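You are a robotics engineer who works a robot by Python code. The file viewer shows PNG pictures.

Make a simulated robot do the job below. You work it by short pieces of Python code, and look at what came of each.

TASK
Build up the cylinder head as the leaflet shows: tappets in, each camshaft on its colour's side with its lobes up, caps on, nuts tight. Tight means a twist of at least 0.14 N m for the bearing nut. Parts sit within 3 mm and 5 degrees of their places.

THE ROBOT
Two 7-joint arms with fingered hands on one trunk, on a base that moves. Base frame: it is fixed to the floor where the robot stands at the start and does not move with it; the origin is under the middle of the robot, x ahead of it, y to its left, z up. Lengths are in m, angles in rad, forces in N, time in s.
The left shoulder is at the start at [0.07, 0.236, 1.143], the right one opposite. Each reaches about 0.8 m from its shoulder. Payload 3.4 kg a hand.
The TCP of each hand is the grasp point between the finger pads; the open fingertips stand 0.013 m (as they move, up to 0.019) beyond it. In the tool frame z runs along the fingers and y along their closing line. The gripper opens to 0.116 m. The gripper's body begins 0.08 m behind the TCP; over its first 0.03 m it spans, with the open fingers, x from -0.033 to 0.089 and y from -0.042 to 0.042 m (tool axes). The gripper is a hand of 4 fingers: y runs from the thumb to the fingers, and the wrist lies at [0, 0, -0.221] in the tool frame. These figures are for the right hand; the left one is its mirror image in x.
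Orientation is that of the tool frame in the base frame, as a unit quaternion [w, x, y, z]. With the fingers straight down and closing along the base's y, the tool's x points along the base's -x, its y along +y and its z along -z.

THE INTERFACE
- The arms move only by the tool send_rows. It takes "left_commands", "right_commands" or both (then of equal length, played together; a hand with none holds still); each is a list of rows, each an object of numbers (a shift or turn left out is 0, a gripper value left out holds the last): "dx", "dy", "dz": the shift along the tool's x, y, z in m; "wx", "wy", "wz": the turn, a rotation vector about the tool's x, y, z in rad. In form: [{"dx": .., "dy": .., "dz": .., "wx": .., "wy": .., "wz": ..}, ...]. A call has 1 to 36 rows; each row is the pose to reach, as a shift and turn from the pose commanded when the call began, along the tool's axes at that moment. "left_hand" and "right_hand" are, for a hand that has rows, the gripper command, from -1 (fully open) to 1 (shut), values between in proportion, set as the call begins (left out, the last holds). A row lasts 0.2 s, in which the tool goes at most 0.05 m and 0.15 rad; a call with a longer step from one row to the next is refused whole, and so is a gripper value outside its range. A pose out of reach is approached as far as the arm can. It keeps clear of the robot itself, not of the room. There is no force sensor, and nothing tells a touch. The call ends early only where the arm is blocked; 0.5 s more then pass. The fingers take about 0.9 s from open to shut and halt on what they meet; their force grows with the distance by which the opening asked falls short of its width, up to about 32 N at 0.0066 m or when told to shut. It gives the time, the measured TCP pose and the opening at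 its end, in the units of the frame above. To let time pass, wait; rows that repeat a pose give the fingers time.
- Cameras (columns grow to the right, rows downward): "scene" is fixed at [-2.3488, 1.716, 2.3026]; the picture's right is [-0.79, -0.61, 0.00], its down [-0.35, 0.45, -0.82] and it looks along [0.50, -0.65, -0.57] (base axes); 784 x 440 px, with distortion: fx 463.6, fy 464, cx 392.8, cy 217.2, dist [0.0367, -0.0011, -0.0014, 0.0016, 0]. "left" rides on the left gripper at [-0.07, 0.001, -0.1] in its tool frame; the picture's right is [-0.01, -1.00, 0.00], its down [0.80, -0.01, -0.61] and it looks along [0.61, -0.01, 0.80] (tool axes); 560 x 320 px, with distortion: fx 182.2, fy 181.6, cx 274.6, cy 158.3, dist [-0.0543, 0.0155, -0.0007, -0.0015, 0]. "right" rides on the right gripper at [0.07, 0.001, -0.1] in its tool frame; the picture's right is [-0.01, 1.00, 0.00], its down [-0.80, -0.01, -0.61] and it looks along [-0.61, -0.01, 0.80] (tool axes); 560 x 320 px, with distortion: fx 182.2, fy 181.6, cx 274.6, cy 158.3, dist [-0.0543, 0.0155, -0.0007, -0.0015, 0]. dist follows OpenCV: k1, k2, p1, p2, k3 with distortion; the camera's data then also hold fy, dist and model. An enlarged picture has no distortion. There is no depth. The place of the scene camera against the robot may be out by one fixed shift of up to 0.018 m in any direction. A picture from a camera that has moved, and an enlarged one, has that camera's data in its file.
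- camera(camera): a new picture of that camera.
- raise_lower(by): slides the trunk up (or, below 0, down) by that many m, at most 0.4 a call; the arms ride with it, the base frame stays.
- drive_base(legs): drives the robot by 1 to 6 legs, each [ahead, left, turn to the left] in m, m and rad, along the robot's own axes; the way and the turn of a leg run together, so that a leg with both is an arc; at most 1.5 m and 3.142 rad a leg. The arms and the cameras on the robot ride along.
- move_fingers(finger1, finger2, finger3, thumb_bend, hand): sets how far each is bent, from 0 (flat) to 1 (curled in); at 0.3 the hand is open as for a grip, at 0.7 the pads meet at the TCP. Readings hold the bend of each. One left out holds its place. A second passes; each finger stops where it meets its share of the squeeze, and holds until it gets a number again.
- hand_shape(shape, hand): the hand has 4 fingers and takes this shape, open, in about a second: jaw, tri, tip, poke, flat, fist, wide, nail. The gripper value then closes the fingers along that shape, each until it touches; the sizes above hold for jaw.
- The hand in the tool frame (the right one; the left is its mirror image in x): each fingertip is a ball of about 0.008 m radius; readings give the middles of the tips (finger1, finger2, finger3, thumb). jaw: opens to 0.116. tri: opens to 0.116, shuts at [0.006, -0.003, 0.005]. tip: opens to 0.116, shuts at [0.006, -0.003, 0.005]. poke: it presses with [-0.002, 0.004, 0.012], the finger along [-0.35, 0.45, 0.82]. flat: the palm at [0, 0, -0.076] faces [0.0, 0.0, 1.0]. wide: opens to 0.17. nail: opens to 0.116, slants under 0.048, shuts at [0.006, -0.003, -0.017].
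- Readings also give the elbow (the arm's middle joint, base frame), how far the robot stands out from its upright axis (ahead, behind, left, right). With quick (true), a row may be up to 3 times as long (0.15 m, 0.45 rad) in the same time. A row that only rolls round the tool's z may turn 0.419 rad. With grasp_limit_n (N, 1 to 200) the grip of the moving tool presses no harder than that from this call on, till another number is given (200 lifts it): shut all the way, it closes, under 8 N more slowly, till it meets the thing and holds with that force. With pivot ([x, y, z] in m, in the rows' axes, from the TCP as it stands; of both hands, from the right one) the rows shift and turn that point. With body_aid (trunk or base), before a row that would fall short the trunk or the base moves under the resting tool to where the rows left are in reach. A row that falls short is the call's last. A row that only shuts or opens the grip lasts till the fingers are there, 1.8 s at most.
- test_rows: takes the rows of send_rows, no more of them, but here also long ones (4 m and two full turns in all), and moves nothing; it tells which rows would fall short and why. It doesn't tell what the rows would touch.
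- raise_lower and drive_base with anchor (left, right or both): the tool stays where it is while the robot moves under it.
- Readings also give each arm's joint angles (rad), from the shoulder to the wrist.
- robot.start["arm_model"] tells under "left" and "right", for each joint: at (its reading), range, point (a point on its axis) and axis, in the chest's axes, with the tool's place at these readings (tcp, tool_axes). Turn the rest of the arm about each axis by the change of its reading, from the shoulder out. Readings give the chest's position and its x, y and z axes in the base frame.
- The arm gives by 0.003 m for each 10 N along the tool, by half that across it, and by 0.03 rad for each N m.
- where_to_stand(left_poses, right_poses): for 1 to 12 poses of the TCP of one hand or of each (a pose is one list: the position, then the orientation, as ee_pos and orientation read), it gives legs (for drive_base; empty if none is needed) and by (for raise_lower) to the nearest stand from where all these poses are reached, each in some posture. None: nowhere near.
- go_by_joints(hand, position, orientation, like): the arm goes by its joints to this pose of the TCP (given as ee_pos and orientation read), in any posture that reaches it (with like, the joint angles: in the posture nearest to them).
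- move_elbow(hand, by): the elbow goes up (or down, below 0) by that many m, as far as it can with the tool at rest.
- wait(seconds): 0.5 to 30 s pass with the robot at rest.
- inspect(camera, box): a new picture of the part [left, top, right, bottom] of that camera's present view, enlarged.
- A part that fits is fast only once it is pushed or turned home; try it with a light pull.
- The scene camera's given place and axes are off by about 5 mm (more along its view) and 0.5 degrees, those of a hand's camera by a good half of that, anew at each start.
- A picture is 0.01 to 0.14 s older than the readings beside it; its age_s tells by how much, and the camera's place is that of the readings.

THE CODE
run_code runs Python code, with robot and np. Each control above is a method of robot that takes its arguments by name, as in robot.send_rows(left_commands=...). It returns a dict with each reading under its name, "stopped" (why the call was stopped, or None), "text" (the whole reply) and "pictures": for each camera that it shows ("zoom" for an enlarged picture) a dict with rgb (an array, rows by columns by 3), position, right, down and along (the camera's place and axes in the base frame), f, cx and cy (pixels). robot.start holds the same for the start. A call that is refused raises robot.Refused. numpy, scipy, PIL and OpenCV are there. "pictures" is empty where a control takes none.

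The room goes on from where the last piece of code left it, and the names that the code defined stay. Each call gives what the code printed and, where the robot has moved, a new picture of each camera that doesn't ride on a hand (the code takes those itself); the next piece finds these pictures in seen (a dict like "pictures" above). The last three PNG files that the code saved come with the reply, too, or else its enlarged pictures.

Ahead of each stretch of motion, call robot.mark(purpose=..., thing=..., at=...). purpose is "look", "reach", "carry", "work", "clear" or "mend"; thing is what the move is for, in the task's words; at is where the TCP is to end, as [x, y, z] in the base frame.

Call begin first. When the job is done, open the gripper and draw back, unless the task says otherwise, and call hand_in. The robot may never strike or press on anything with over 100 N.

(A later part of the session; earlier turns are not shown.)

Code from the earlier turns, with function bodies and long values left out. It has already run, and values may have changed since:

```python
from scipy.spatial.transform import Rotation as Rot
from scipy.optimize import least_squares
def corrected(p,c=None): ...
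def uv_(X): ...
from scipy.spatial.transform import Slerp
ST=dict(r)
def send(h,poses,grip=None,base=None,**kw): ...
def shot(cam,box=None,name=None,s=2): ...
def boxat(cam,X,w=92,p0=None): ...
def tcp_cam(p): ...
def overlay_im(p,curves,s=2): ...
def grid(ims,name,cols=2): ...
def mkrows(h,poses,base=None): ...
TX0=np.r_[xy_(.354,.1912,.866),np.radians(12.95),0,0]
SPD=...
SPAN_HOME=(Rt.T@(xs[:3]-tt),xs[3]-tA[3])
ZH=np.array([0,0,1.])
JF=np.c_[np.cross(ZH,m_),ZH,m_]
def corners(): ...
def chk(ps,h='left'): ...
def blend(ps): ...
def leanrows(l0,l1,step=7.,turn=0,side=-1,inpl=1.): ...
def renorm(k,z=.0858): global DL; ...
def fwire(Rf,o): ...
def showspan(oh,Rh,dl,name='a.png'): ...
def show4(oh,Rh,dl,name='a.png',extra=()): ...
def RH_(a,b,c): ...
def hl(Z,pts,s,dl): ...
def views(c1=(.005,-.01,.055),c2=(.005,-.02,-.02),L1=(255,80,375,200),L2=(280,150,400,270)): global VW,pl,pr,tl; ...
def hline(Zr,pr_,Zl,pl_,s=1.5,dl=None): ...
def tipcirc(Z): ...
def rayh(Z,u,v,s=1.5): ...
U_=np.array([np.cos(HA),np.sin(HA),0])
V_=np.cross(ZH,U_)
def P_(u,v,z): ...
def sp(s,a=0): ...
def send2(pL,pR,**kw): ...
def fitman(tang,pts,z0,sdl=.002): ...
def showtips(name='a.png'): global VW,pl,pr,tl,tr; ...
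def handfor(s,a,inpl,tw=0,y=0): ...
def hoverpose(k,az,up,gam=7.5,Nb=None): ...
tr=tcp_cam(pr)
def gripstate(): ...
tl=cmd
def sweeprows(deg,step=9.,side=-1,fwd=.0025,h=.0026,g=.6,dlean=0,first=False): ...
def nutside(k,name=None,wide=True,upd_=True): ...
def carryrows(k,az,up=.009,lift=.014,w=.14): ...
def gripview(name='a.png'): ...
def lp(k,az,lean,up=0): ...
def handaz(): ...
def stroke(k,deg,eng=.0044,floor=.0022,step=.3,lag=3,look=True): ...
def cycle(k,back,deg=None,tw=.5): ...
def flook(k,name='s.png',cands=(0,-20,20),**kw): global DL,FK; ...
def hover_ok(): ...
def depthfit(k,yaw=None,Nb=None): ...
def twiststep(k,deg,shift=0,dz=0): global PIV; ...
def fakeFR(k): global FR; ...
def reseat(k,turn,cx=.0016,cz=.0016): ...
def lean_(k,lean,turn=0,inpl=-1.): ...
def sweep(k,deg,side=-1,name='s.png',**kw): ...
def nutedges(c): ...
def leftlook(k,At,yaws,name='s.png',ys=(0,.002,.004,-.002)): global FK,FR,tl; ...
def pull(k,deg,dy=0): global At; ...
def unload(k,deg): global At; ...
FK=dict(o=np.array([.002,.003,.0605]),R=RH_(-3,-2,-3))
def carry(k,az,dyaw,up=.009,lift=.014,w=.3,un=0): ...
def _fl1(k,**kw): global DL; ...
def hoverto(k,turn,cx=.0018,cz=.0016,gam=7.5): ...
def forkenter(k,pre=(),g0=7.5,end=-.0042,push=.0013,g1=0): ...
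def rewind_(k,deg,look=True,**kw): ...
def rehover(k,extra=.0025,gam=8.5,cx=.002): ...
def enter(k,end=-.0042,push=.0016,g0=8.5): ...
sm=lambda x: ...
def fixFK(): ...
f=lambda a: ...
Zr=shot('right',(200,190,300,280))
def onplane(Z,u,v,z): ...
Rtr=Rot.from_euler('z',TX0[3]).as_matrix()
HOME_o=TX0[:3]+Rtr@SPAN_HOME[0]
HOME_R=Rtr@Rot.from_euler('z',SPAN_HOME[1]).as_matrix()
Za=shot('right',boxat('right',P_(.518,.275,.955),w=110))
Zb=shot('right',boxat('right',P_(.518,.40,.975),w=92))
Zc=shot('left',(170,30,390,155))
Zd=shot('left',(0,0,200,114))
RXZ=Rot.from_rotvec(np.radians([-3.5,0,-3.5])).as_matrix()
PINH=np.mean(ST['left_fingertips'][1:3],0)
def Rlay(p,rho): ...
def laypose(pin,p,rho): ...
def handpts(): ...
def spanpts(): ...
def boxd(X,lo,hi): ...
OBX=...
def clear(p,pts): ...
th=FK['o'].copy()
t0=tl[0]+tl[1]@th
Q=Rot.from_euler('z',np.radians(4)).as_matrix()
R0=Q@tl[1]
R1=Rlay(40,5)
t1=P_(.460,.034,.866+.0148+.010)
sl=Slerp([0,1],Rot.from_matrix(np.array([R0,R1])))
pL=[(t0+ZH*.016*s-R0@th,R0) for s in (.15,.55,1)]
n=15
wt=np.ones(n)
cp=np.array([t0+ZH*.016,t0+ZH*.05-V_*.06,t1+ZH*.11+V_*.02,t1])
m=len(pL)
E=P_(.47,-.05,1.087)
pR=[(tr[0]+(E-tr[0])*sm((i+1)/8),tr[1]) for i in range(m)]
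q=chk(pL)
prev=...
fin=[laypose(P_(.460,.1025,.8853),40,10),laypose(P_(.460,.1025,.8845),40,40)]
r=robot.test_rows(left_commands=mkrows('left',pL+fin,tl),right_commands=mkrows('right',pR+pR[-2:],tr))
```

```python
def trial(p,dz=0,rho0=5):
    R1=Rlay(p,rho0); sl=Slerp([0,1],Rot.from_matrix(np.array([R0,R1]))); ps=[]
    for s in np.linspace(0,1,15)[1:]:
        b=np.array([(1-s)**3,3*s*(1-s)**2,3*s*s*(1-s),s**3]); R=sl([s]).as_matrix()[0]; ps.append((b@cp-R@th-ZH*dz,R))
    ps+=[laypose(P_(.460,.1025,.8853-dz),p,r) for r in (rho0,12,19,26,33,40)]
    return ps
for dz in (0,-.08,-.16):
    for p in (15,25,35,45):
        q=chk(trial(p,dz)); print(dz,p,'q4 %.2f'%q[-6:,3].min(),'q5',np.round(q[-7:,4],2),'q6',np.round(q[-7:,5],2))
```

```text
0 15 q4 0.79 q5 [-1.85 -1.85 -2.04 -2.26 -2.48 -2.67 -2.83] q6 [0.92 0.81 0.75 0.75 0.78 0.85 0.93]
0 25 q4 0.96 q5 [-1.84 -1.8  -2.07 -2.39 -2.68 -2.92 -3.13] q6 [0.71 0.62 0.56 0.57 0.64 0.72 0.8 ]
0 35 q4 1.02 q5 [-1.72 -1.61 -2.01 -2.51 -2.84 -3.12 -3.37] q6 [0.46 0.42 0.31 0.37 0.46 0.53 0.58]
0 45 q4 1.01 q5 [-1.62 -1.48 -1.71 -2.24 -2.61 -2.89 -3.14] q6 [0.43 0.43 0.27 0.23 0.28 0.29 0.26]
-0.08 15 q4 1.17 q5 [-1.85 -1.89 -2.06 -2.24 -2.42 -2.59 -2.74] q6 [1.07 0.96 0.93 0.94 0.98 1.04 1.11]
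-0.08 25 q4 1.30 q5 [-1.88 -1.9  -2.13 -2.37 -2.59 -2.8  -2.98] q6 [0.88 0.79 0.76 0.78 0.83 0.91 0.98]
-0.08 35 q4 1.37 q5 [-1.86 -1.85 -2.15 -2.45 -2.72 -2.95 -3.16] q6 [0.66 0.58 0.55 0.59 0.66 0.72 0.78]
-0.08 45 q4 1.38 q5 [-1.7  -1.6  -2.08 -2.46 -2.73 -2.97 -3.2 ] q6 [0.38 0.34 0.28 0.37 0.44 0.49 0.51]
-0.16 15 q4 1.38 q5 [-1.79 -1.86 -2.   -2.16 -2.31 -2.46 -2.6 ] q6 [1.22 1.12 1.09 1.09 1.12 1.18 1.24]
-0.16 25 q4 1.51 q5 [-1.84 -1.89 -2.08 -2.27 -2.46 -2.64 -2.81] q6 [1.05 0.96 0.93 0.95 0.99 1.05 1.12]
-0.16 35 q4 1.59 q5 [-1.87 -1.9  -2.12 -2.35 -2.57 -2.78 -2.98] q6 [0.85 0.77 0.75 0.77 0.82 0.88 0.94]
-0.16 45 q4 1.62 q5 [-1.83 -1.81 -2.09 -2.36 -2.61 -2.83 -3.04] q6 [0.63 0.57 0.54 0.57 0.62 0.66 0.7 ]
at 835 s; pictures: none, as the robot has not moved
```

```python
PL_=22
def jawlow(al):
    "depth of the jaw's lowest point under its centre, and where it lies along v, with the handle rising at al deg"
    g=np.radians(al+15.5); m=np.array([-np.cos(g),-np.sin(g)]); n=np.array([np.sin(g),-np.cos(g)]); a=np.radians(np.linspace(42,170,200))
    Pn=np.vstack([-SPD['oc']*m+SPD['R']*(np.outer(np.cos(a),m)+np.outer(np.sin(a),n)),[.01095*m+.0069*n]]); i=Pn[:,1].argmin(); return -Pn[i,1],Pn[i,0]
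def pivotpath(v0,u0,al0,zt=.866,s=.0613,drag=.002,al1=1.):
    A=np.linspace(al0,al1,100); v=v0; out=[]
    for i,al in enumerate(A):
        d,_=jawlow(al); v+=(d*np.radians(A[i-1]-al)+drag/99) if i else 0; c,sn=np.cos(np.radians(al)),np.sin(np.radians(al)); out.append((u0,v+s*c-.0027*sn,zt+d+s*sn+.0027*c,v,al))
    return np.array(out)
PP_=pivotpath(.031,.459,90-PL_-19.1); print(np.round(PP_[::20],4),np.round(PP_[-1],4),jawlow(49))
R1=Rlay(PL_,4); t1=P_(.460,.031,.866+.0128+.010); sl=Slerp([0,1],Rot.from_matrix(np.array([R0,R1])))
pL=[(t0+ZH*.017*s-R0@th,R0) for s in (.15,.55,1)]
n=14; wt=np.ones(n); wt[0]=.45; wt[1]=.8; wt[-1]=.25; wt[-2]=.55; wt[-3]=.85
cp=np.array([t0+ZH*.017,t0+ZH*.055-V_*.05,t1+ZH*.11+V_*.02,t1])
for s in np.cumsum(wt)/wt.sum():
    b=np.array([(1-s)**3,3*s*(1-s)**2,3*s*s*(1-s),s**3]); R=sl([s]).as_matrix()[0]; pL.append((b@cp-R@th,R))
m=len(pL); E=P_(.49,-.045,1.06); RE_=Rot.from_rotvec(-U_*np.radians(17)).as_matrix()@tr[1]; sr=Slerp([0,1],Rot.from_matrix(np.array([tr[1],RE_])))
print('right z axis',np.round([RE_[:,2]@a for a in (U_,V_,ZH)],2))
pR=[(tr[0]+(E-tr[0])*sm((i+1)/10),sr([sm((i+1)/10)]).as_matrix()[0]) for i in range(m)]
q=chk(pL); prev=tl
for p,a,pr in zip(pL,q,pR):
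    RT=np.array([pr[0]+pr[1]@np.array(t) for t in ST['right_fingertips']]); dr=min(np.linalg.norm(RT-(p[0]+p[1]@x),axis=1).min()-r for x,r in handpts()+spanpts())
    print(np.round(uv_(p[0]+p[1]@th),3),np.round(a,2),clear(p,handpts()),'|',clear(p,spanpts()),'| right %.0f'%(dr*1e3),'step %.3f %.3f'%(np.linalg.norm(p[0]-prev[0]),Rot.from_matrix(prev[1].T@p[1]).magnitude())); prev=p
fin=[laypose(P_(*a[:3]),PL_,4) for a in PP_[::33]]+[laypose(P_(.460,.089,.8855),PL_,r) for r in (15,25,35)]
print([clear(p,handpts()) for p in fin],np.round(chk(pL+fin)[-4:],2),np.round(chk(pR,'right')[-1],2))
r=robot.test_rows(left_commands=mkrows('left',pL+fin,tl),right_commands=mkrows('right',pR+pR[-len(fin):],tr)); print(r['text'][:600])
```

```text
[[ 0.459   0.0693  0.9268  0.031  48.9   ]
 [ 0.459   0.0794  0.9202  0.0336 39.2232]
 [ 0.459   0.0883  0.9122  0.0363 29.5465]
 [ 0.459   0.0957  0.9032  0.039  19.8697]
 [ 0.459   0.1016  0.8936  0.0418 10.1929]] [0.459  0.1057 0.8841 0.0444 1.    ] (np.float64(0.01285383543160821), np.float64(0.0015137419519632052))
right z axis [ 0.    0.96 -0.29]
[0.449 0.301 0.989] [ 1.42 -0.03 -2.14  1.89 -2.18  1.67 -0.7 ] sprockets 39 | head -14 | right 33 step 0.004 0.070
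[0.449 0.301 0.996] [ 1.43 -0.02 -2.12  1.9  -2.17  1.68 -0.7 ] sprockets 43 | head -7 | right 46 step 0.007 0.000
[0.449 0.301 1.004] [ 1.44 -0.01 -2.11  1.92 -2.16  1.69 -0.7 ] sprockets 48 | head 1 | right 67 step 0.008 0.000
[0.449 0.295 1.008] [ 1.46  0.   -2.09  1.94 -2.15  1.67 -0.72] sprockets 53 | head 5 | right 86 step 0.007 0.036
[0.449 0.281 1.013] [ 1.48  0.03 -2.06  1.96 -2.14  1.63 -0.77] sprockets 62 | sprockets 8 | right 105 step 0.013 0.064
[0.45  0.259 1.017] [ 1.49  0.04 -2.02  1.96 -2.13  1.57 -0.83] sprockets 74 | sprockets 12 | right 121 step 0.019 0.080
[0.451 0.233 1.017] [ 1.48  0.04 -1.98  1.93 -2.12  1.51 -0.9 ] sprockets 77 | sprockets 23 | right 131 step 0.022 0.080
[0.452 0.205 1.014] [ 1.47  0.02 -1.95  1.88 -2.11  1.44 -0.97] sprockets 82 | sprockets 44 | right 135 step 0.024 0.080
[0.453 0.176 1.008] [ 1.44 -0.   -1.93  1.8  -2.1   1.37 -1.05] sprockets 91 | sprockets 70 | right 130 step 0.026 0.080
[0.455 0.146 0.999] [ 1.41 -0.03 -1.92  1.72 -2.09  1.29 -1.13] sprockets 103 | sprockets 98 | right 116 step 0.027 0.080
[0.456 0.117 0.986] [ 1.37 -0.06 -1.91  1.62 -2.07  1.21 -1.22] sprockets 118 | rest2 95 | right 96 step 0.028 0.080
[0.457 0.091 0.971] [ 1.32 -0.1  -1.9   1.5  -2.05  1.11 -1.33] sprockets 134 | rest1 78 | right 77 step 0.028 0.080
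[0.459 0.068 0.952] [ 1.26 -0.13 -1.9   1.38 -2.01  1.02 -1.45] rest1 116 | rest1 58 | right 58 step 0.027 0.080
[0.459 0.049 0.931] [ 1.19 -0.16 -1.89  1.25 -1.96  0.93 -1.6 ] rest1 92 | rest1 40 | right 42 step 0.027 0.080
[0.46  0.037 0.91 ] [ 1.12 -0.19 -1.89  1.12 -1.9   0.85 -1.76] rest1 70 | rest1 28 | right 36 step 0.023 0.068
[0.46  0.032 0.896] [ 1.07 -0.2  -1.88  1.03 -1.85  0.81 -1.88] rest1 55 | tray 14 | right 40 step 0.015 0.044
[0.46  0.031 0.889] [ 1.05 -0.21 -1.87  0.99 -1.82  0.79 -1.95] rest1 48 | tray 7 | right 43 step 0.007 0.020
['rest1 38', 'rest1 28', 'rest1 23', 'rest1 7', 'rest1 6', 'rest1 3', 'rest1 1'] [[ 0.95 -0.15 -1.9   0.91 -1.81  0.7  -2.06]
 [ 1.   -0.2  -2.05  1.01 -2.16  0.61 -1.66]
 [ 1.   -0.21 -2.14  1.1  -2.54  0.66 -1.3 ]
 [ 0.94 -0.22 -2.18  1.12 -2.86  0.77 -1.09]] [ 1.29  1.03 -2.3   1.09  0.17  1.38  2.24]
every row is in reach
left fingertips at the last pose, as now bent (base frame): [[0.451, 0.159, 0.913], [0.434, 0.193, 0.891], [0.421, 0.192, 0.883], [0.405, 0.152, 0.881]]
right fingertips at the last pose, as now bent (base frame): [[0.566, 0.023, 1.077], [0.569, 0.012, 1.04], [0.44, -0.018, 1.04], [0.437, -0.008, 1.076]]
at 835 s; pictures: scene
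```

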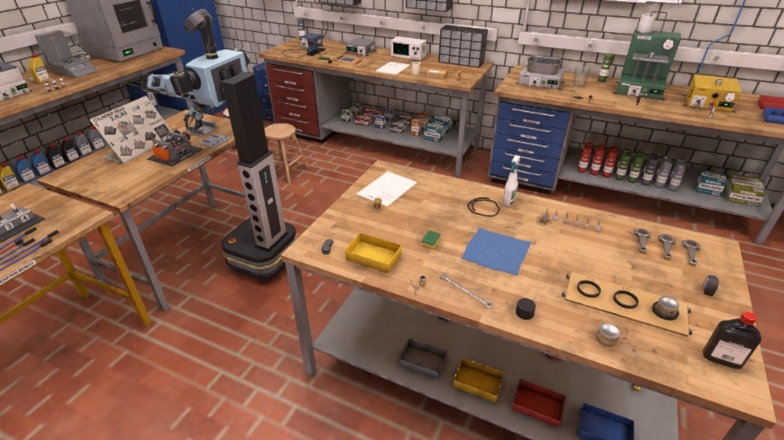

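```python
pL=[(t0+ZH*.018*s-R0@th,R0) for s in (.15,.55,1)]
cp=np.array([t0+ZH*.018,t0+ZH*.068-V_*.045,t1+ZH*.11+V_*.02,t1])
for s in np.cumsum(wt)/wt.sum():
    b=np.array([(1-s)**3,3*s*(1-s)**2,3*s*s*(1-s),s**3]); R=sl([s]).as_matrix()[0]; pL.append((b@cp-R@th,R))
E=P_(.49,-.075,1.06); pR=[(tr[0]+(E-tr[0])*sm((i+1)/10),sr([sm((i+1)/10)]).as_matrix()[0]) for i in range(len(pL))]
robot.mark(purpose='carry',thing='spanner back to its rests',at=[float(a) for a in pL[-1][0]])
send2(pL,pR); print(ST['left_joint angles'],ST['right_joint angles'],ST['chest position'])
pl=shot('left'); pr=shot('right'); tl=tcp_cam(pl); tr=tcp_cam(pr); print(np.round(uv_(tl[0]+tl[1]@th),4))
Zl=shot('left',(190,10,370,113)); Zr=shot('right',boxat('right',P_(.457,.07,.9),w=110))
grid([f(pl),f(pr),f(Zl),f(Zr)],'b.png')
```

```text
840.0 [[-0.0196, 0.0288, 0.0033], [0.0195, 0.0073, 0.0033], [0.0186, -0.0083, 0.0035], [-0.0195, -0.0284, 0.0054]] [[0.0188, 0.0666, 0.0053], [-0.0188, 0.0656, 0.0039], [-0.0185, -0.0661, 0.0052], [0.0193, -0.0659, 0.0045]]
[1.063, -0.192, -1.881, 1.033, -1.836, 0.784, -1.908] [0.876, 0.74, -1.927, 0.108, 0.098, 1.991, 2.279] [0.0216, 0.2524, 1.4187]
[0.4593 0.0309 0.8887]
at 840 s; pictures: scene, b.png
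```

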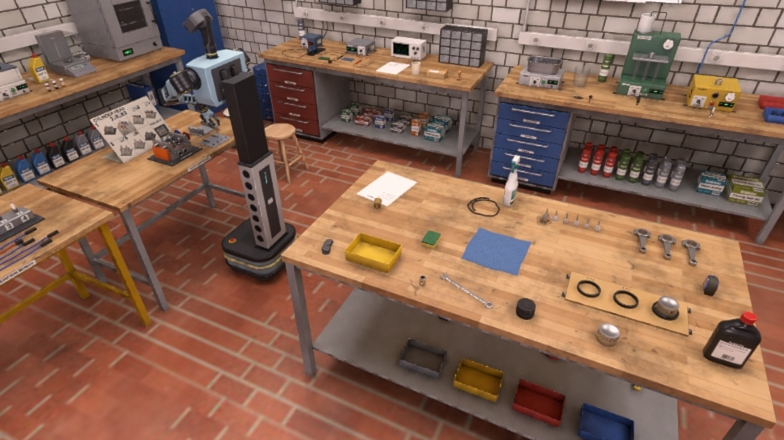

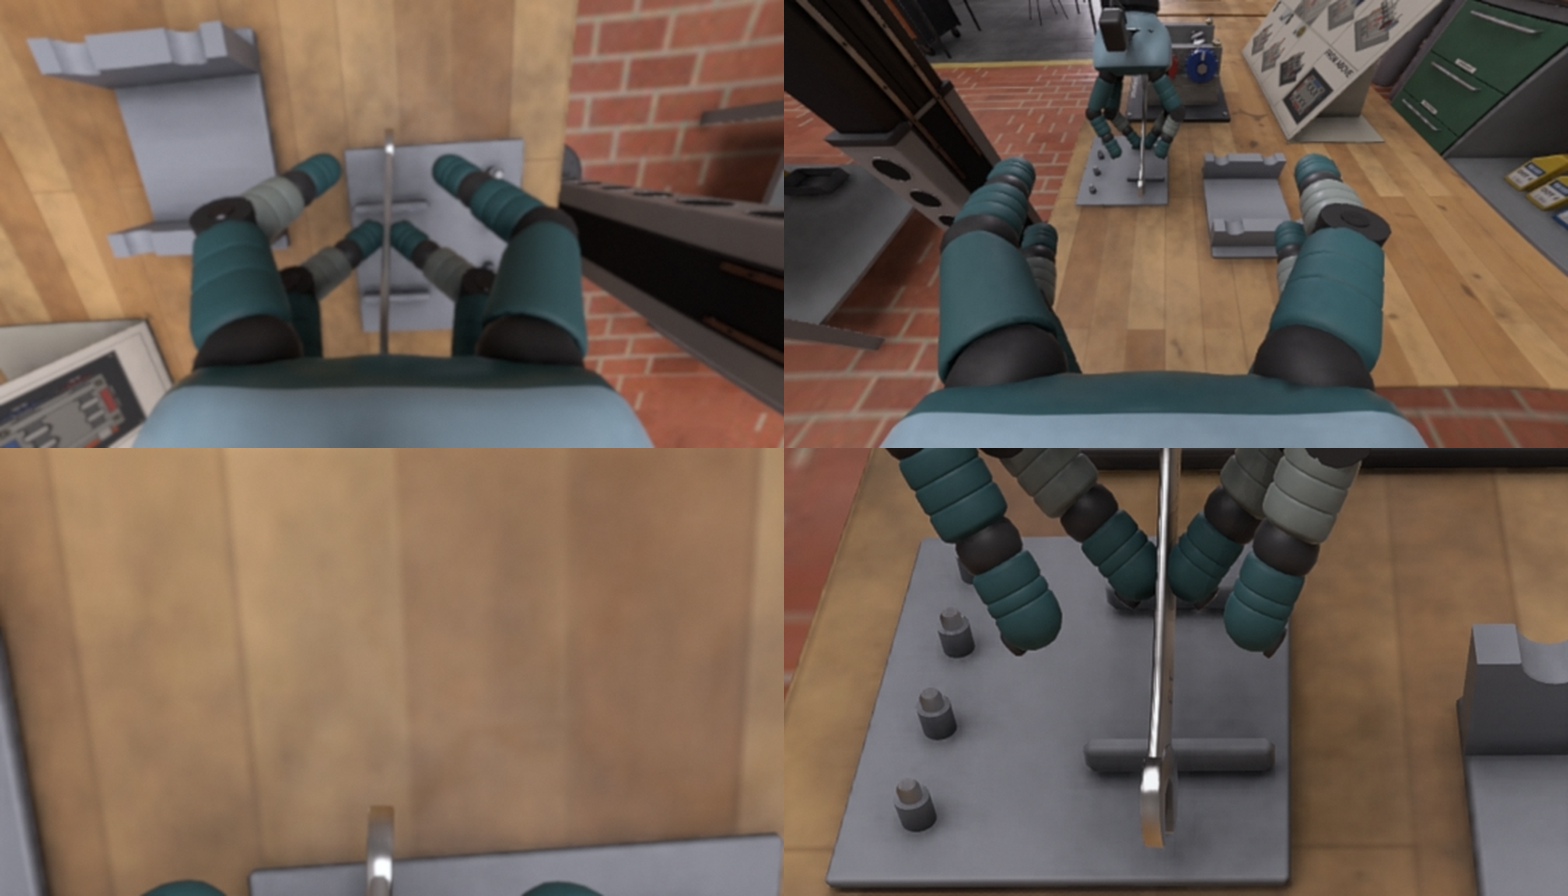

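```python
def rect(u0,u1,v0,v1,z): return np.array([P_(u0,v0,z),P_(u1,v0,z),P_(u1,v1,z),P_(u0,v1,z),P_(u0,v0,z)])
def traywire(d=np.zeros(3)): return [rect(.354,.4925,.024,.1912,.866)+d,rect(.429,.487,.0665,.0725,.8783)+d,rect(.429,.487,.1445,.1505,.8783)+d]
def spanwire(): return [(c,(255,0,255)) for c in fwire(tl[1]@FK['R'],tl[0]+tl[1]@FK['o'])]
Zl=shot('left',(215,85,385,182)); Zl2=shot('left',(215,160,385,257)); Zr=shot('right',boxat('right',P_(.44,.06,.88),w=95))
grid([overlay_im(Z,traywire()+spanwire(),1.4) for Z in (Zl,Zl2,Zr)]+[f(Zl)],'b.png')
```

```text
at 840 s; pictures: b.png
```

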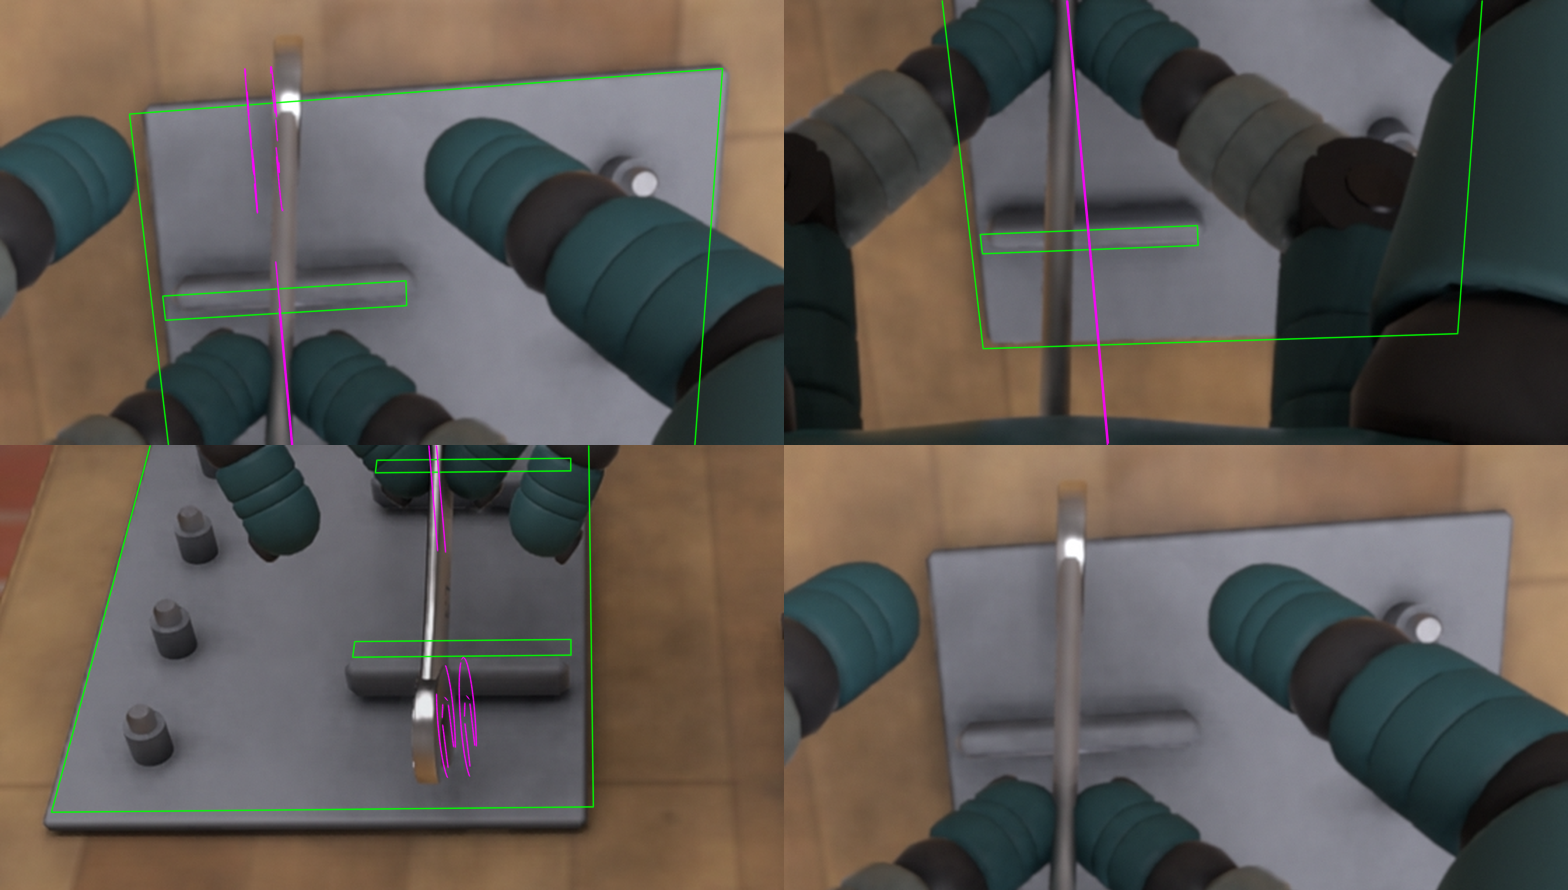

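```python
def ray(Z,u,v,s=1.4):
    q=corrected(Z); u=(u+.5)/s-.5; v=(v+.5)/s-.5; d=np.array(q['along'])+np.array(q['right'])*(u-q['cx'])/q['f']+np.array(q['down'])*(v-q['cy'])/q['f']; return np.array(q['position']),d/np.linalg.norm(d)
obsL=[(Zl,147,106,'c1'),(Zl,724,66,'c0'),(Zl2,991-784,344,'c2'),(Zl,179,296,'r1b'),(Zl,412,280,'r1a'),(Zl2,993-784,235,'r2b'),(Zl2,1200-784,228,'r2a'),(Zl,644,183,'pg')]
obsR=[(Zr,586,821-445,'c1'),(Zr,47,821-445,'c0'),(Zr,568,667-445,'r1b'),(Zr,347,668-445,'r1a'),(Zr,140,714-445,'pg')]
def model(z):
    W,v1,v2,ua,ub=z[6:11]
    return dict(c0=P_(.354,.024,.866),c1=P_(W,.024,.866),c2=P_(W,.1912,.866),r1a=P_(ua,v1,.877),r1b=P_(ub,v1,.877),r2a=P_(ua,v2,.877),r2b=P_(ub,v2,.877),pg=P_(.3775,.0475,.881))
def ff(z):
    M=model(z); out=[]
    for O,d in ((obsL,z[:3]),(obsR,z[3:6])):
        for Z,u,v,nm in O: c,r=ray(Z,u,v); X=M[nm]+d-c; out+=list((X-r*(X@r))/.0007)
    return np.r_[out,z[:6]/.006]
r=least_squares(ff,np.r_[np.zeros(6),.49,.069,.147,.429,.486],x_scale=.001); z=r.x; dLt,dRt=z[:3],z[3:6]; TRY=z[6:]
cv=lambda d:np.round(np.array([d@U_,d@V_,d[2]])*1e3,1)
print('tray off, left',cv(dLt),'right',cv(dRt),np.round(TRY,4),np.round(np.abs(r.fun).max(),1))
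PINH=np.mean(ST['left_fingertips'][1:3],0)
def fs(z,pr=False):
    o=tl[0]+tl[1]@z[:3]; R=tl[1]@Rot.from_rotvec(np.radians(z[3:6])).as_matrix(); C=o+R@[0,0,-SPD['oc']]; out=[]
    for Z,u,v,rad in ((Zl,289,36,SPD['R']),(Zr,425,679-445,SPD['R'])):
        c,r=ray(Z,u,v); c=c+(dLt-dRt if Z['cam']=='right' else 0); d=np.cross(r,R[:,1]); d/=np.linalg.norm(d); out+=[(abs((C-c)@d)-rad)/.0004,(C-c)@np.cross(d,r)/.0006]
    c,r=ray(Zr,426,781-445); c=c+dLt-dRt; X=o+R@[-.0075,0,.0105]-c; out+=list((X-r*(X@r))/.001)
    for Z,u,v in ((Zl2,1056-784,405),(Zl2,1061-784,150),(Zl,286,200),(Zr,436,460-445)):
        c,r=ray(Z,u,v); c=c+(dLt-dRt if Z['cam']=='right' else 0); hd=R@sp(1.)-R@sp(0); n=np.cross(r,hd); n/=np.linalg.norm(n); out.append((o+R@sp(0)-c)@n/.0007)
    q=JF@(R.T@(tl[0]+tl[1]@PINH-o)); out+=[q[2]/.0007,(q[1]-SPD['yo'])/.002,(q[0]-.0613)/.002,(z[5]+2)/3]
    return np.array(out)
r=least_squares(fs,np.r_[FK['o'],0,-8,-2],x_scale=[.001]*3+[1]*3); print(np.round(r.x[:3]*1e3,1),np.round(r.x[3:],1),np.round(r.fun,1))
FK['o']=r.x[:3]; FK['R']=Rot.from_rotvec(np.radians(r.x[3:])).as_matrix(); gripstate()
hd=tl[1]@FK['R']@(sp(1.)-sp(0)); print('jaw',np.round(uv_(tl[0]+tl[1]@FK['o']-dLt),4),'handle dir',np.round(cv(hd)/1e3,3),'rise %.1f'%np.degrees(np.arcsin(hd[2])),'normal',np.round(cv(tl[1]@FK['R'][:,1])/1e3,3))
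def traywire(d): return [rect(.354,TRY[0],.024,.1912,.866)+d,rect(TRY[3],TRY[4],TRY[1]-.003,TRY[1]+.003,.8783)+d,rect(TRY[3],TRY[4],TRY[2]-.003,TRY[2]+.003,.8783)+d]
def spanwire(d=0): return [(c+d,(255,0,255)) for c in fwire(tl[1]@FK['R'],tl[0]+tl[1]@FK['o'])]
grid([overlay_im(Z,traywire(dLt)+spanwire(),1.4) for Z in (Zl,Zl2)]+[overlay_im(Zr,traywire(dRt)+spanwire(dRt-dLt),1.4),f(Zr)],'b.png')
```

```text
tray off, left [-1.4 -0.5 -1.3] right [ 0.2 -5.   1. ] [0.4905 0.0676 0.1474 0.4285 0.4854] 1.6
[-5.2 -3.5 62.2] [ 4.3 -8.6 -6.1] [-0.3 -1.2 -2.   2.6  0.6 -2.8 -2.6  0.2 -0.8 -1.6  1.2  0.8 -0.3  1.2 -1.4]
   pinch at s 63.6, handle -0.6 toward +x | ring at [ 54.1   1.9 -75.9]
jaw [0.4531 0.0258 0.8916] handle dir [0.064 0.717 0.694] rise 44.0 normal [ 0.997 -0.017 -0.075]
at 840 s; pictures: b.png
```

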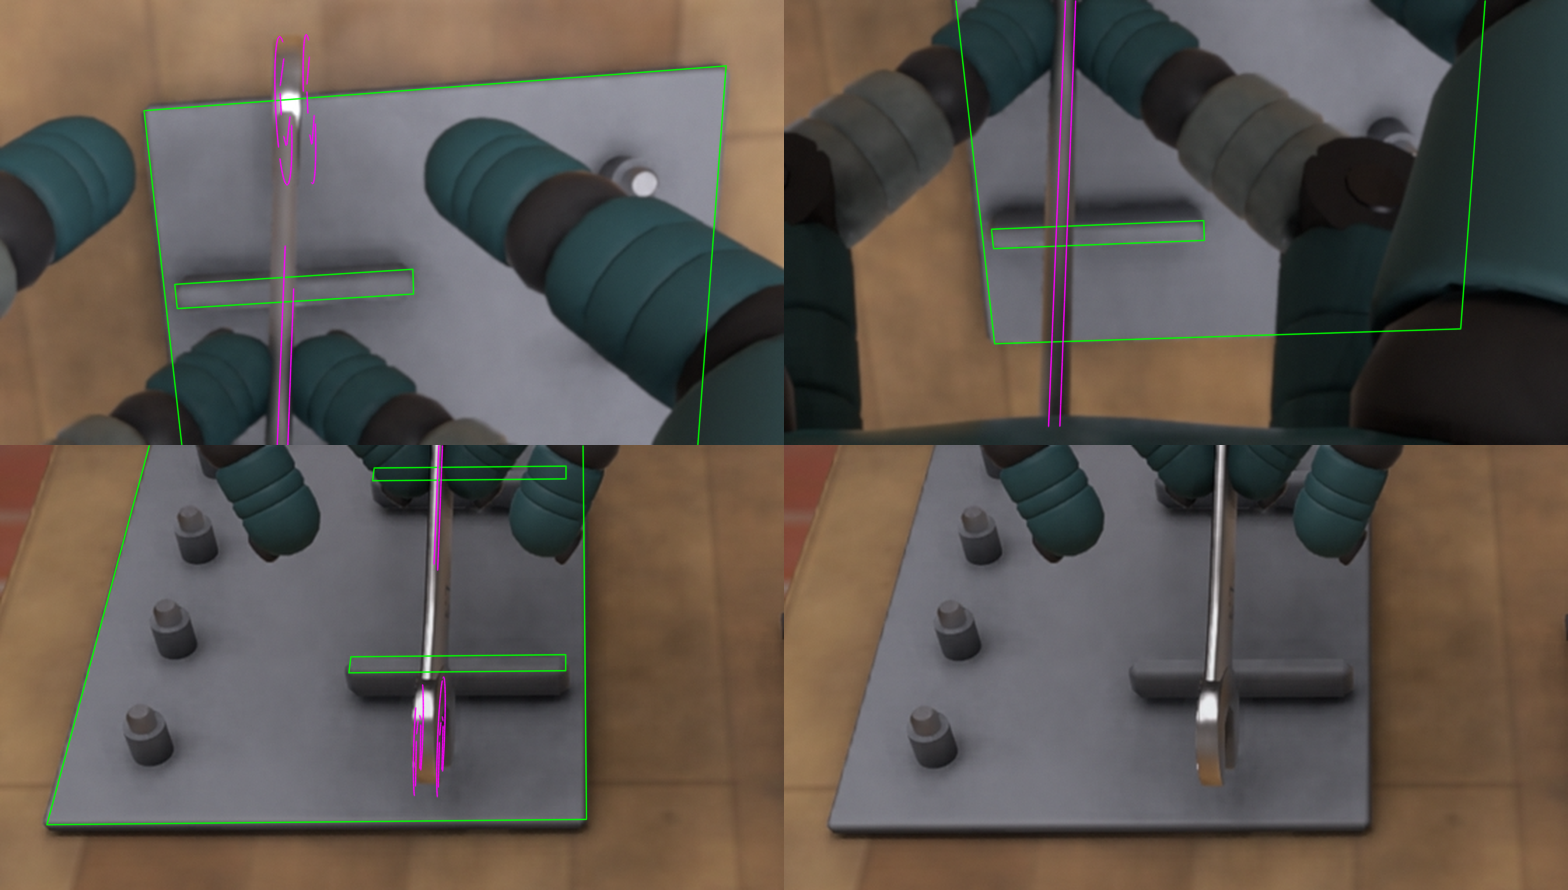

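```python
RXZ=Rot.from_rotvec(np.radians([2.5,0,-2.])).as_matrix()
PP_=pivotpath(.0325,.459,45.,s=.0625,al1=2.); print(np.round(PP_[[0,50,-1]],4))
idx=[0,9,24,41,58,75,90,99]; Rs=Slerp([0,1],Rot.from_matrix(np.array([tl[1],Rlay(PL_,4)])))
pin0=tl[0]+tl[1]@PINH; pin1=P_(*PP_[0,:3])+dLt; pL=[]
for s,dz in ((.3,.001),(.7,.002),(.95,.001)):
    R=Rs([s]).as_matrix()[0]; pL.append((pin0+(pin1-pin0)*s+ZH*dz-R@PINH,R))
pL+=[laypose(P_(*PP_[i,:3])+dLt,PL_,4) for i in idx]
r=robot.test_rows(left_commands=mkrows('left',pL,tl)); print(r['text'][:200])
for p in pL: print(np.round(uv_(p[0]+p[1]@PINH-dLt),4),clear((p[0]-dLt,p[1]),handpts()))
if r['text'].startswith('every row'):
    robot.mark(purpose='carry',thing='spanner back to its rests',at=[float(a) for a in pL[-1][0]])
    send('left',pL,base=tl); print(ST['time_s'],ST['left_joint angles'],ST['left_fingertips'])
    pl=shot('left'); tl=tcp_cam(pl); print(np.round(uv_(tl[0]+tl[1]@PINH-dLt),4))
    Zl=shot('left',boxat('left',P_(.457,.06,.88),w=170,p0=pl)); Zl2=shot('left',boxat('left',P_(.457,.15,.88),w=170,p0=pl)); Zr=shot('right',boxat('right',P_(.45,.08,.885),w=92))
    grid([f(Zl),f(Zl2),f(Zr),f(pl)],'b.png')
```

```text
[[ 0.459   0.0748  0.9251  0.0325 45.    ]
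 [ 0.459   0.095   0.9069  0.0386 23.2828]
 [ 0.459   0.1072  0.8852  0.0448  2.    ]]
every row is in reach
left fingertips at the last pose, as now bent (base frame): [[0.456, 0.18, 0.903], [0.43, 0.211, 0.887], [0.415, 0.207, 0.885], [0.401, 0.168, 0.895]]
[0.4582 0.0714 0.9346] rest1 46
[0.4587 0.0733 0.9307] rest1 42
[0.4589 0.0745 0.9267] rest1 38
[0.459  0.0748 0.9251] rest1 36
[0.459  0.0789 0.9223] rest1 34
[0.459  0.0853 0.9172] rest1 30
[0.459  0.0919 0.9106] rest1 26
[0.459  0.0975 0.9036] rest1 24
[0.459  0.1022 0.8961] rest1 17
[0.459  0.1055 0.8893] rest1 10
[0.459  0.1072 0.8852] rest1 6
842.8 [1.005, -0.113, -1.997, 1.079, -2.054, 0.637, -1.71] [[-0.0196, 0.0288, 0.0033], [0.0187, 0.0078, 0.0042], [0.0188, -0.0077, 0.0039], [-0.0195, -0.0284, 0.0054]]
[0.4595 0.1067 0.8872]
at 843 s; pictures: scene, b.png
```

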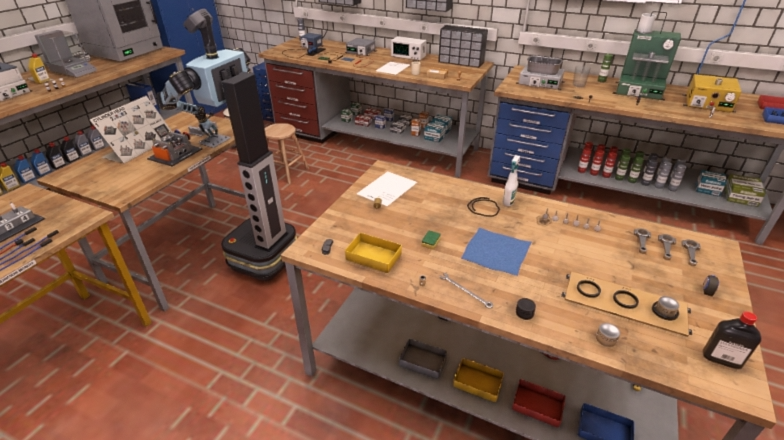

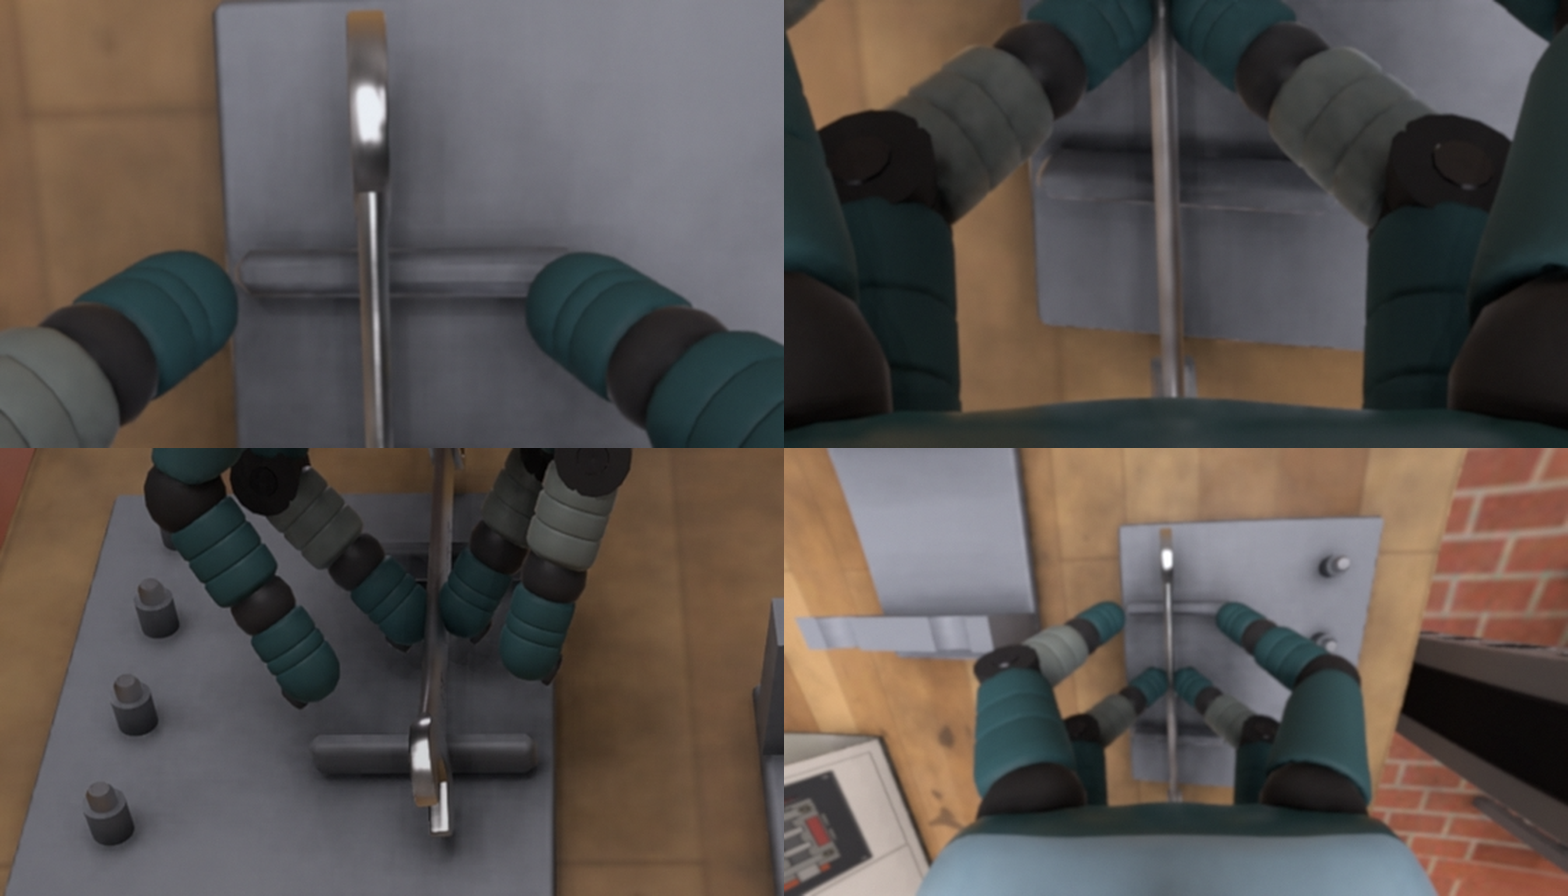

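```python
PINH=np.mean(ST['left_fingertips'][1:3],0)
def setspan(al,s=.0625,lat=0,rho=6,yaw=1.5):
    a,r_,y=np.radians([al,rho,yaw]); hd=np.cos(a)*(np.cos(y)*V_+np.sin(y)*U_)+np.sin(a)*ZH; n=np.cos(r_)*U_+np.sin(r_)*ZH; n-=hd*(n@hd); n/=np.linalg.norm(n); Rs=np.c_[hd,np.cross(n,hd),n]
    FK['R']=tl[1].T@Rs@JF; FK['o']=PINH-FK['R']@sp(s,lat)
setspan(4)
Zr2=shot('right',boxat('right',P_(.455,.11,.89),w=130)); Zl3=shot('left',boxat('left',P_(.457,.09,.88),w=330,p0=pl))
grid([overlay_im(Z,traywire(dLt)+spanwire(),1.4) for Z in (Zl,Zl2)]+[overlay_im(Zr2,traywire(dRt)+spanwire(dRt-dLt),1.4),f(Zr2)],'b.png')
```

```text
at 843 s; pictures: b.png
```

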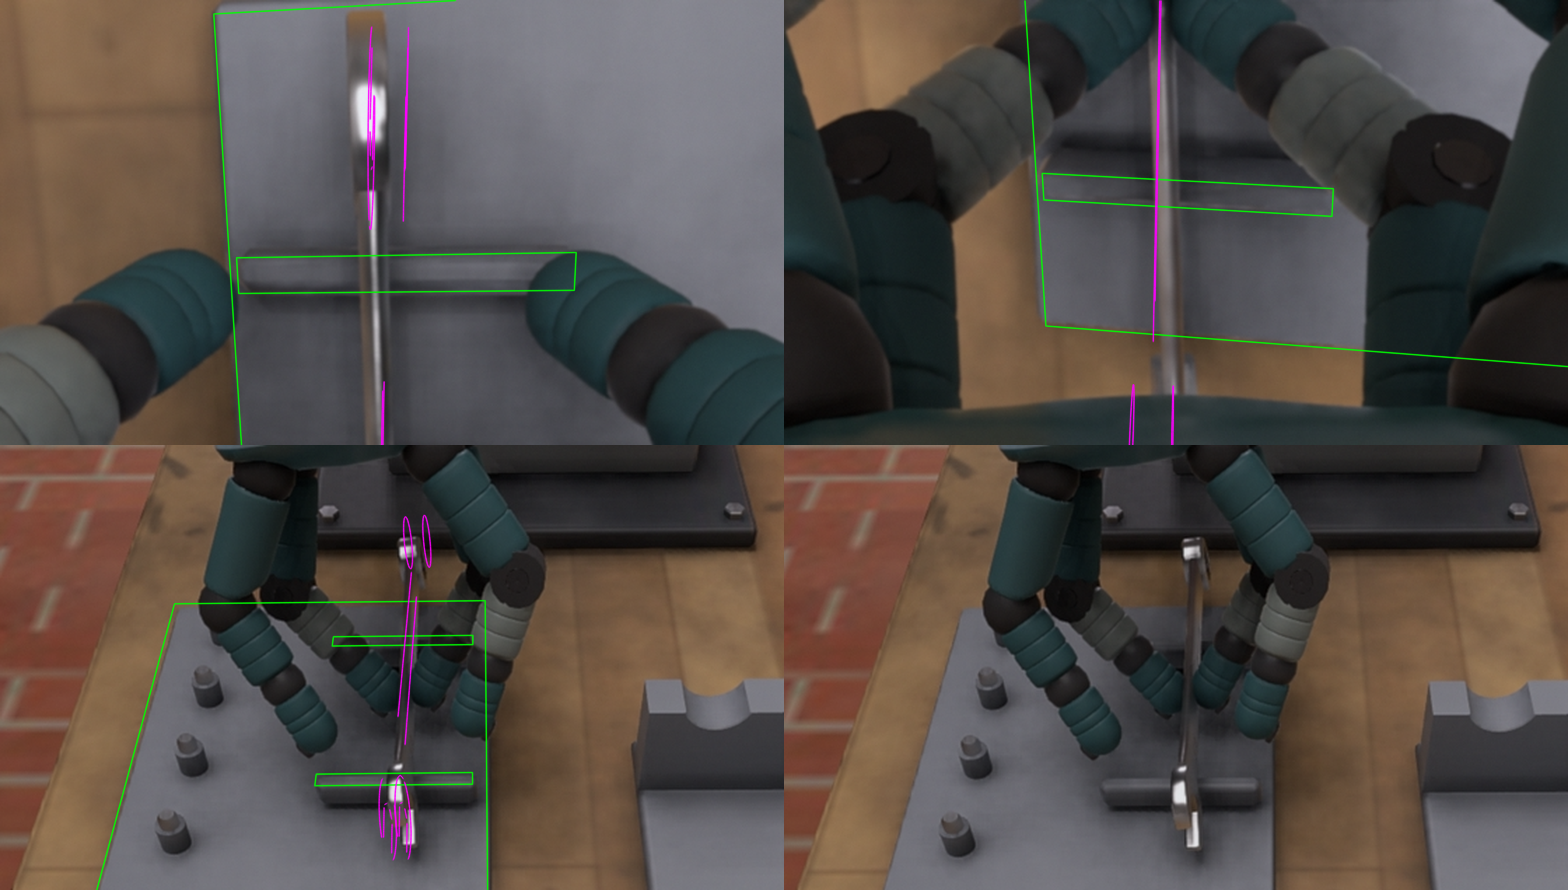

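```python
setspan(.7,s=.0645,rho=8,yaw=-1.5)
grid([overlay_im(Z,traywire(dLt)+spanwire(),1.4) for Z in (Zl,Zl2)]+[overlay_im(Zr2,traywire(dRt)+spanwire(dRt-dLt),1.4),f(Zr2)],'b.png')
OBX['rest1']=((TRY[3],TRY[1]-.004,.86),(TRY[4],TRY[1]+.004,.8783)); OBX['rest2']=((TRY[3],TRY[2]-.004,.86),(TRY[4],TRY[2]+.004,.8783))
pin0=tl[0]+tl[1]@PINH; z0=(pin0-dLt)[2]
def rollpath(v1,roll,u1=.459,dz=.0003):
    pin1=P_(u1,v1,z0+dz)+dLt; ps=[]
    for a,b,h in ((.02,.02,.0022),(.2,.12,.004),(.52,.3,.0045),(.83,.52,.0042),(.98,.74,.003),(1,.91,.0015),(1,1,0)):
        R=Rot.from_rotvec(-V_*np.radians(roll)*b).as_matrix()@tl[1]; ps.append((pin0+(pin1-pin0)*a+ZH*h-R@PINH,R))
    return ps
for v1,roll in ((.0875,30),(.086,30),(.0875,27)):
    ps=rollpath(v1,roll); print(v1,roll,[clear((p[0]-dLt,p[1]),handpts()) for p in ps]); p=ps[-1]
    print(np.round([uv_(p[0]+p[1]@np.array(a)-dLt) for a in ST['left_fingertips']],4),np.round(chk(ps)[-1],2),robot.test_rows(left_commands=mkrows('left',ps,tl))['text'][:22])
```

```text
0.0875 30 ['rest1 10', 'rest1 10', 'rest1 8', 'rest1 6', 'rest1 4', 'rest1 2', 'rest1 2']
[[0.4721 0.0515 0.9159]
 [0.4652 0.0872 0.8916]
 [0.4528 0.0878 0.8825]
 [0.4277 0.0522 0.8798]] [ 0.87 -0.2  -2.14  1.14 -3.04  0.85 -1.01] every row is in reach

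0.086 30 ['rest1 10', 'rest1 10', 'rest1 8', 'rest1 7', 'rest1 5', 'rest1 4', 'rest1 3']
[[0.4721 0.05   0.9159]
 [0.4652 0.0857 0.8916]
 [0.4528 0.0863 0.8825]
 [0.4277 0.0507 0.8798]] [ 0.87 -0.2  -2.14  1.13 -3.04  0.85 -1.01] every row is in reach

0.0875 27 ['rest1 10', 'rest1 10', 'rest1 8', 'rest1 7', 'rest1 5', 'rest1 3', 'rest1 2']
[[0.4736 0.0515 0.9152]
 [0.4655 0.0872 0.8913]
 [0.4525 0.0878 0.8828]
 [0.4274 0.0522 0.8814]] [ 0.89 -0.19 -2.13  1.15 -2.97  0.82 -1.05] every row is in reach
at 843 s; pictures: scene, b.png
```

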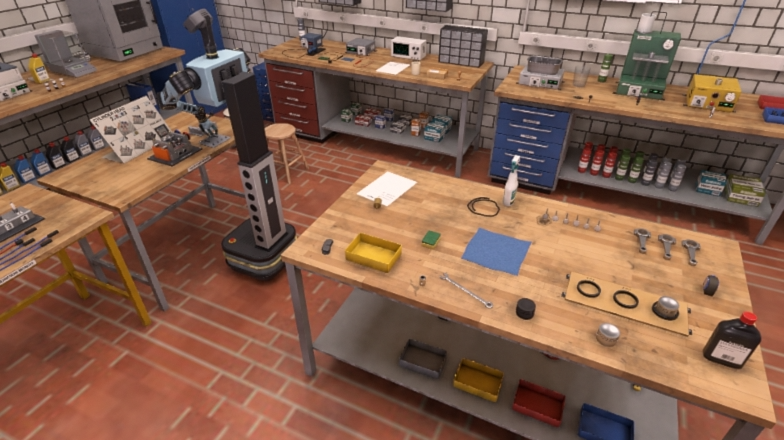

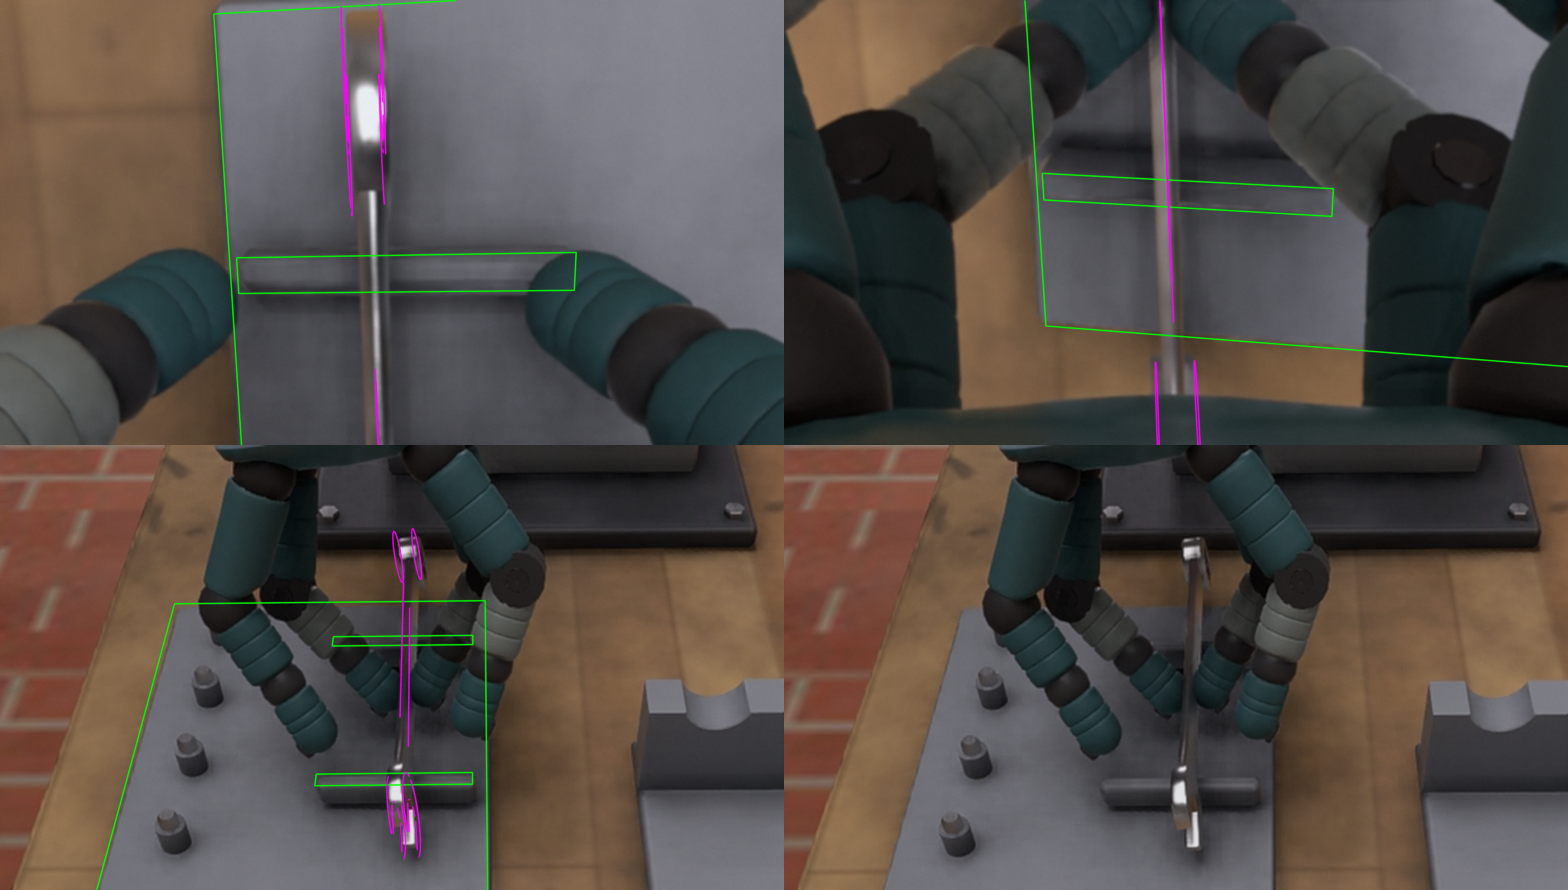

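```python
ps=rollpath(.0865,29)
robot.mark(purpose='carry',thing='spanner back to its rests',at=[float(a) for a in ps[-1][0]])
send('left',ps,base=tl); print(ST['time_s'],ST['left_joint angles'],ST['left_fingertips'])
pl=shot('left'); tl=tcp_cam(pl); print(np.round(uv_(tl[0]+tl[1]@PINH-dLt),4), 'normal',cv(tl[1]@FK['R'][:,1]))
Zl=shot('left',boxat('left',P_(.457,.05,.88),w=190,p0=pl)); Zl2=shot('left',boxat('left',P_(.457,.14,.88),w=170,p0=pl)); Zr=shot('right',boxat('right',P_(.45,.085,.885),w=110))
grid([overlay_im(Zl,traywire(dLt),1.4),f(Zl2),overlay_im(Zr,spanwire(dRt-dLt),1.4),f(Zr)],'b.png')
```

```text
845.7 [1.054, -0.347, -2.429, 1.141, -2.864, 0.81, -0.738] [[-0.0196, 0.0288, 0.0033], [0.019, 0.008, 0.0046], [0.019, -0.0068, 0.0049], [-0.0195, -0.0284, 0.0054]]
[0.4581 0.0871 0.8857] normal [798.7  28.2 601. ]
at 846 s; pictures: scene, b.png
```

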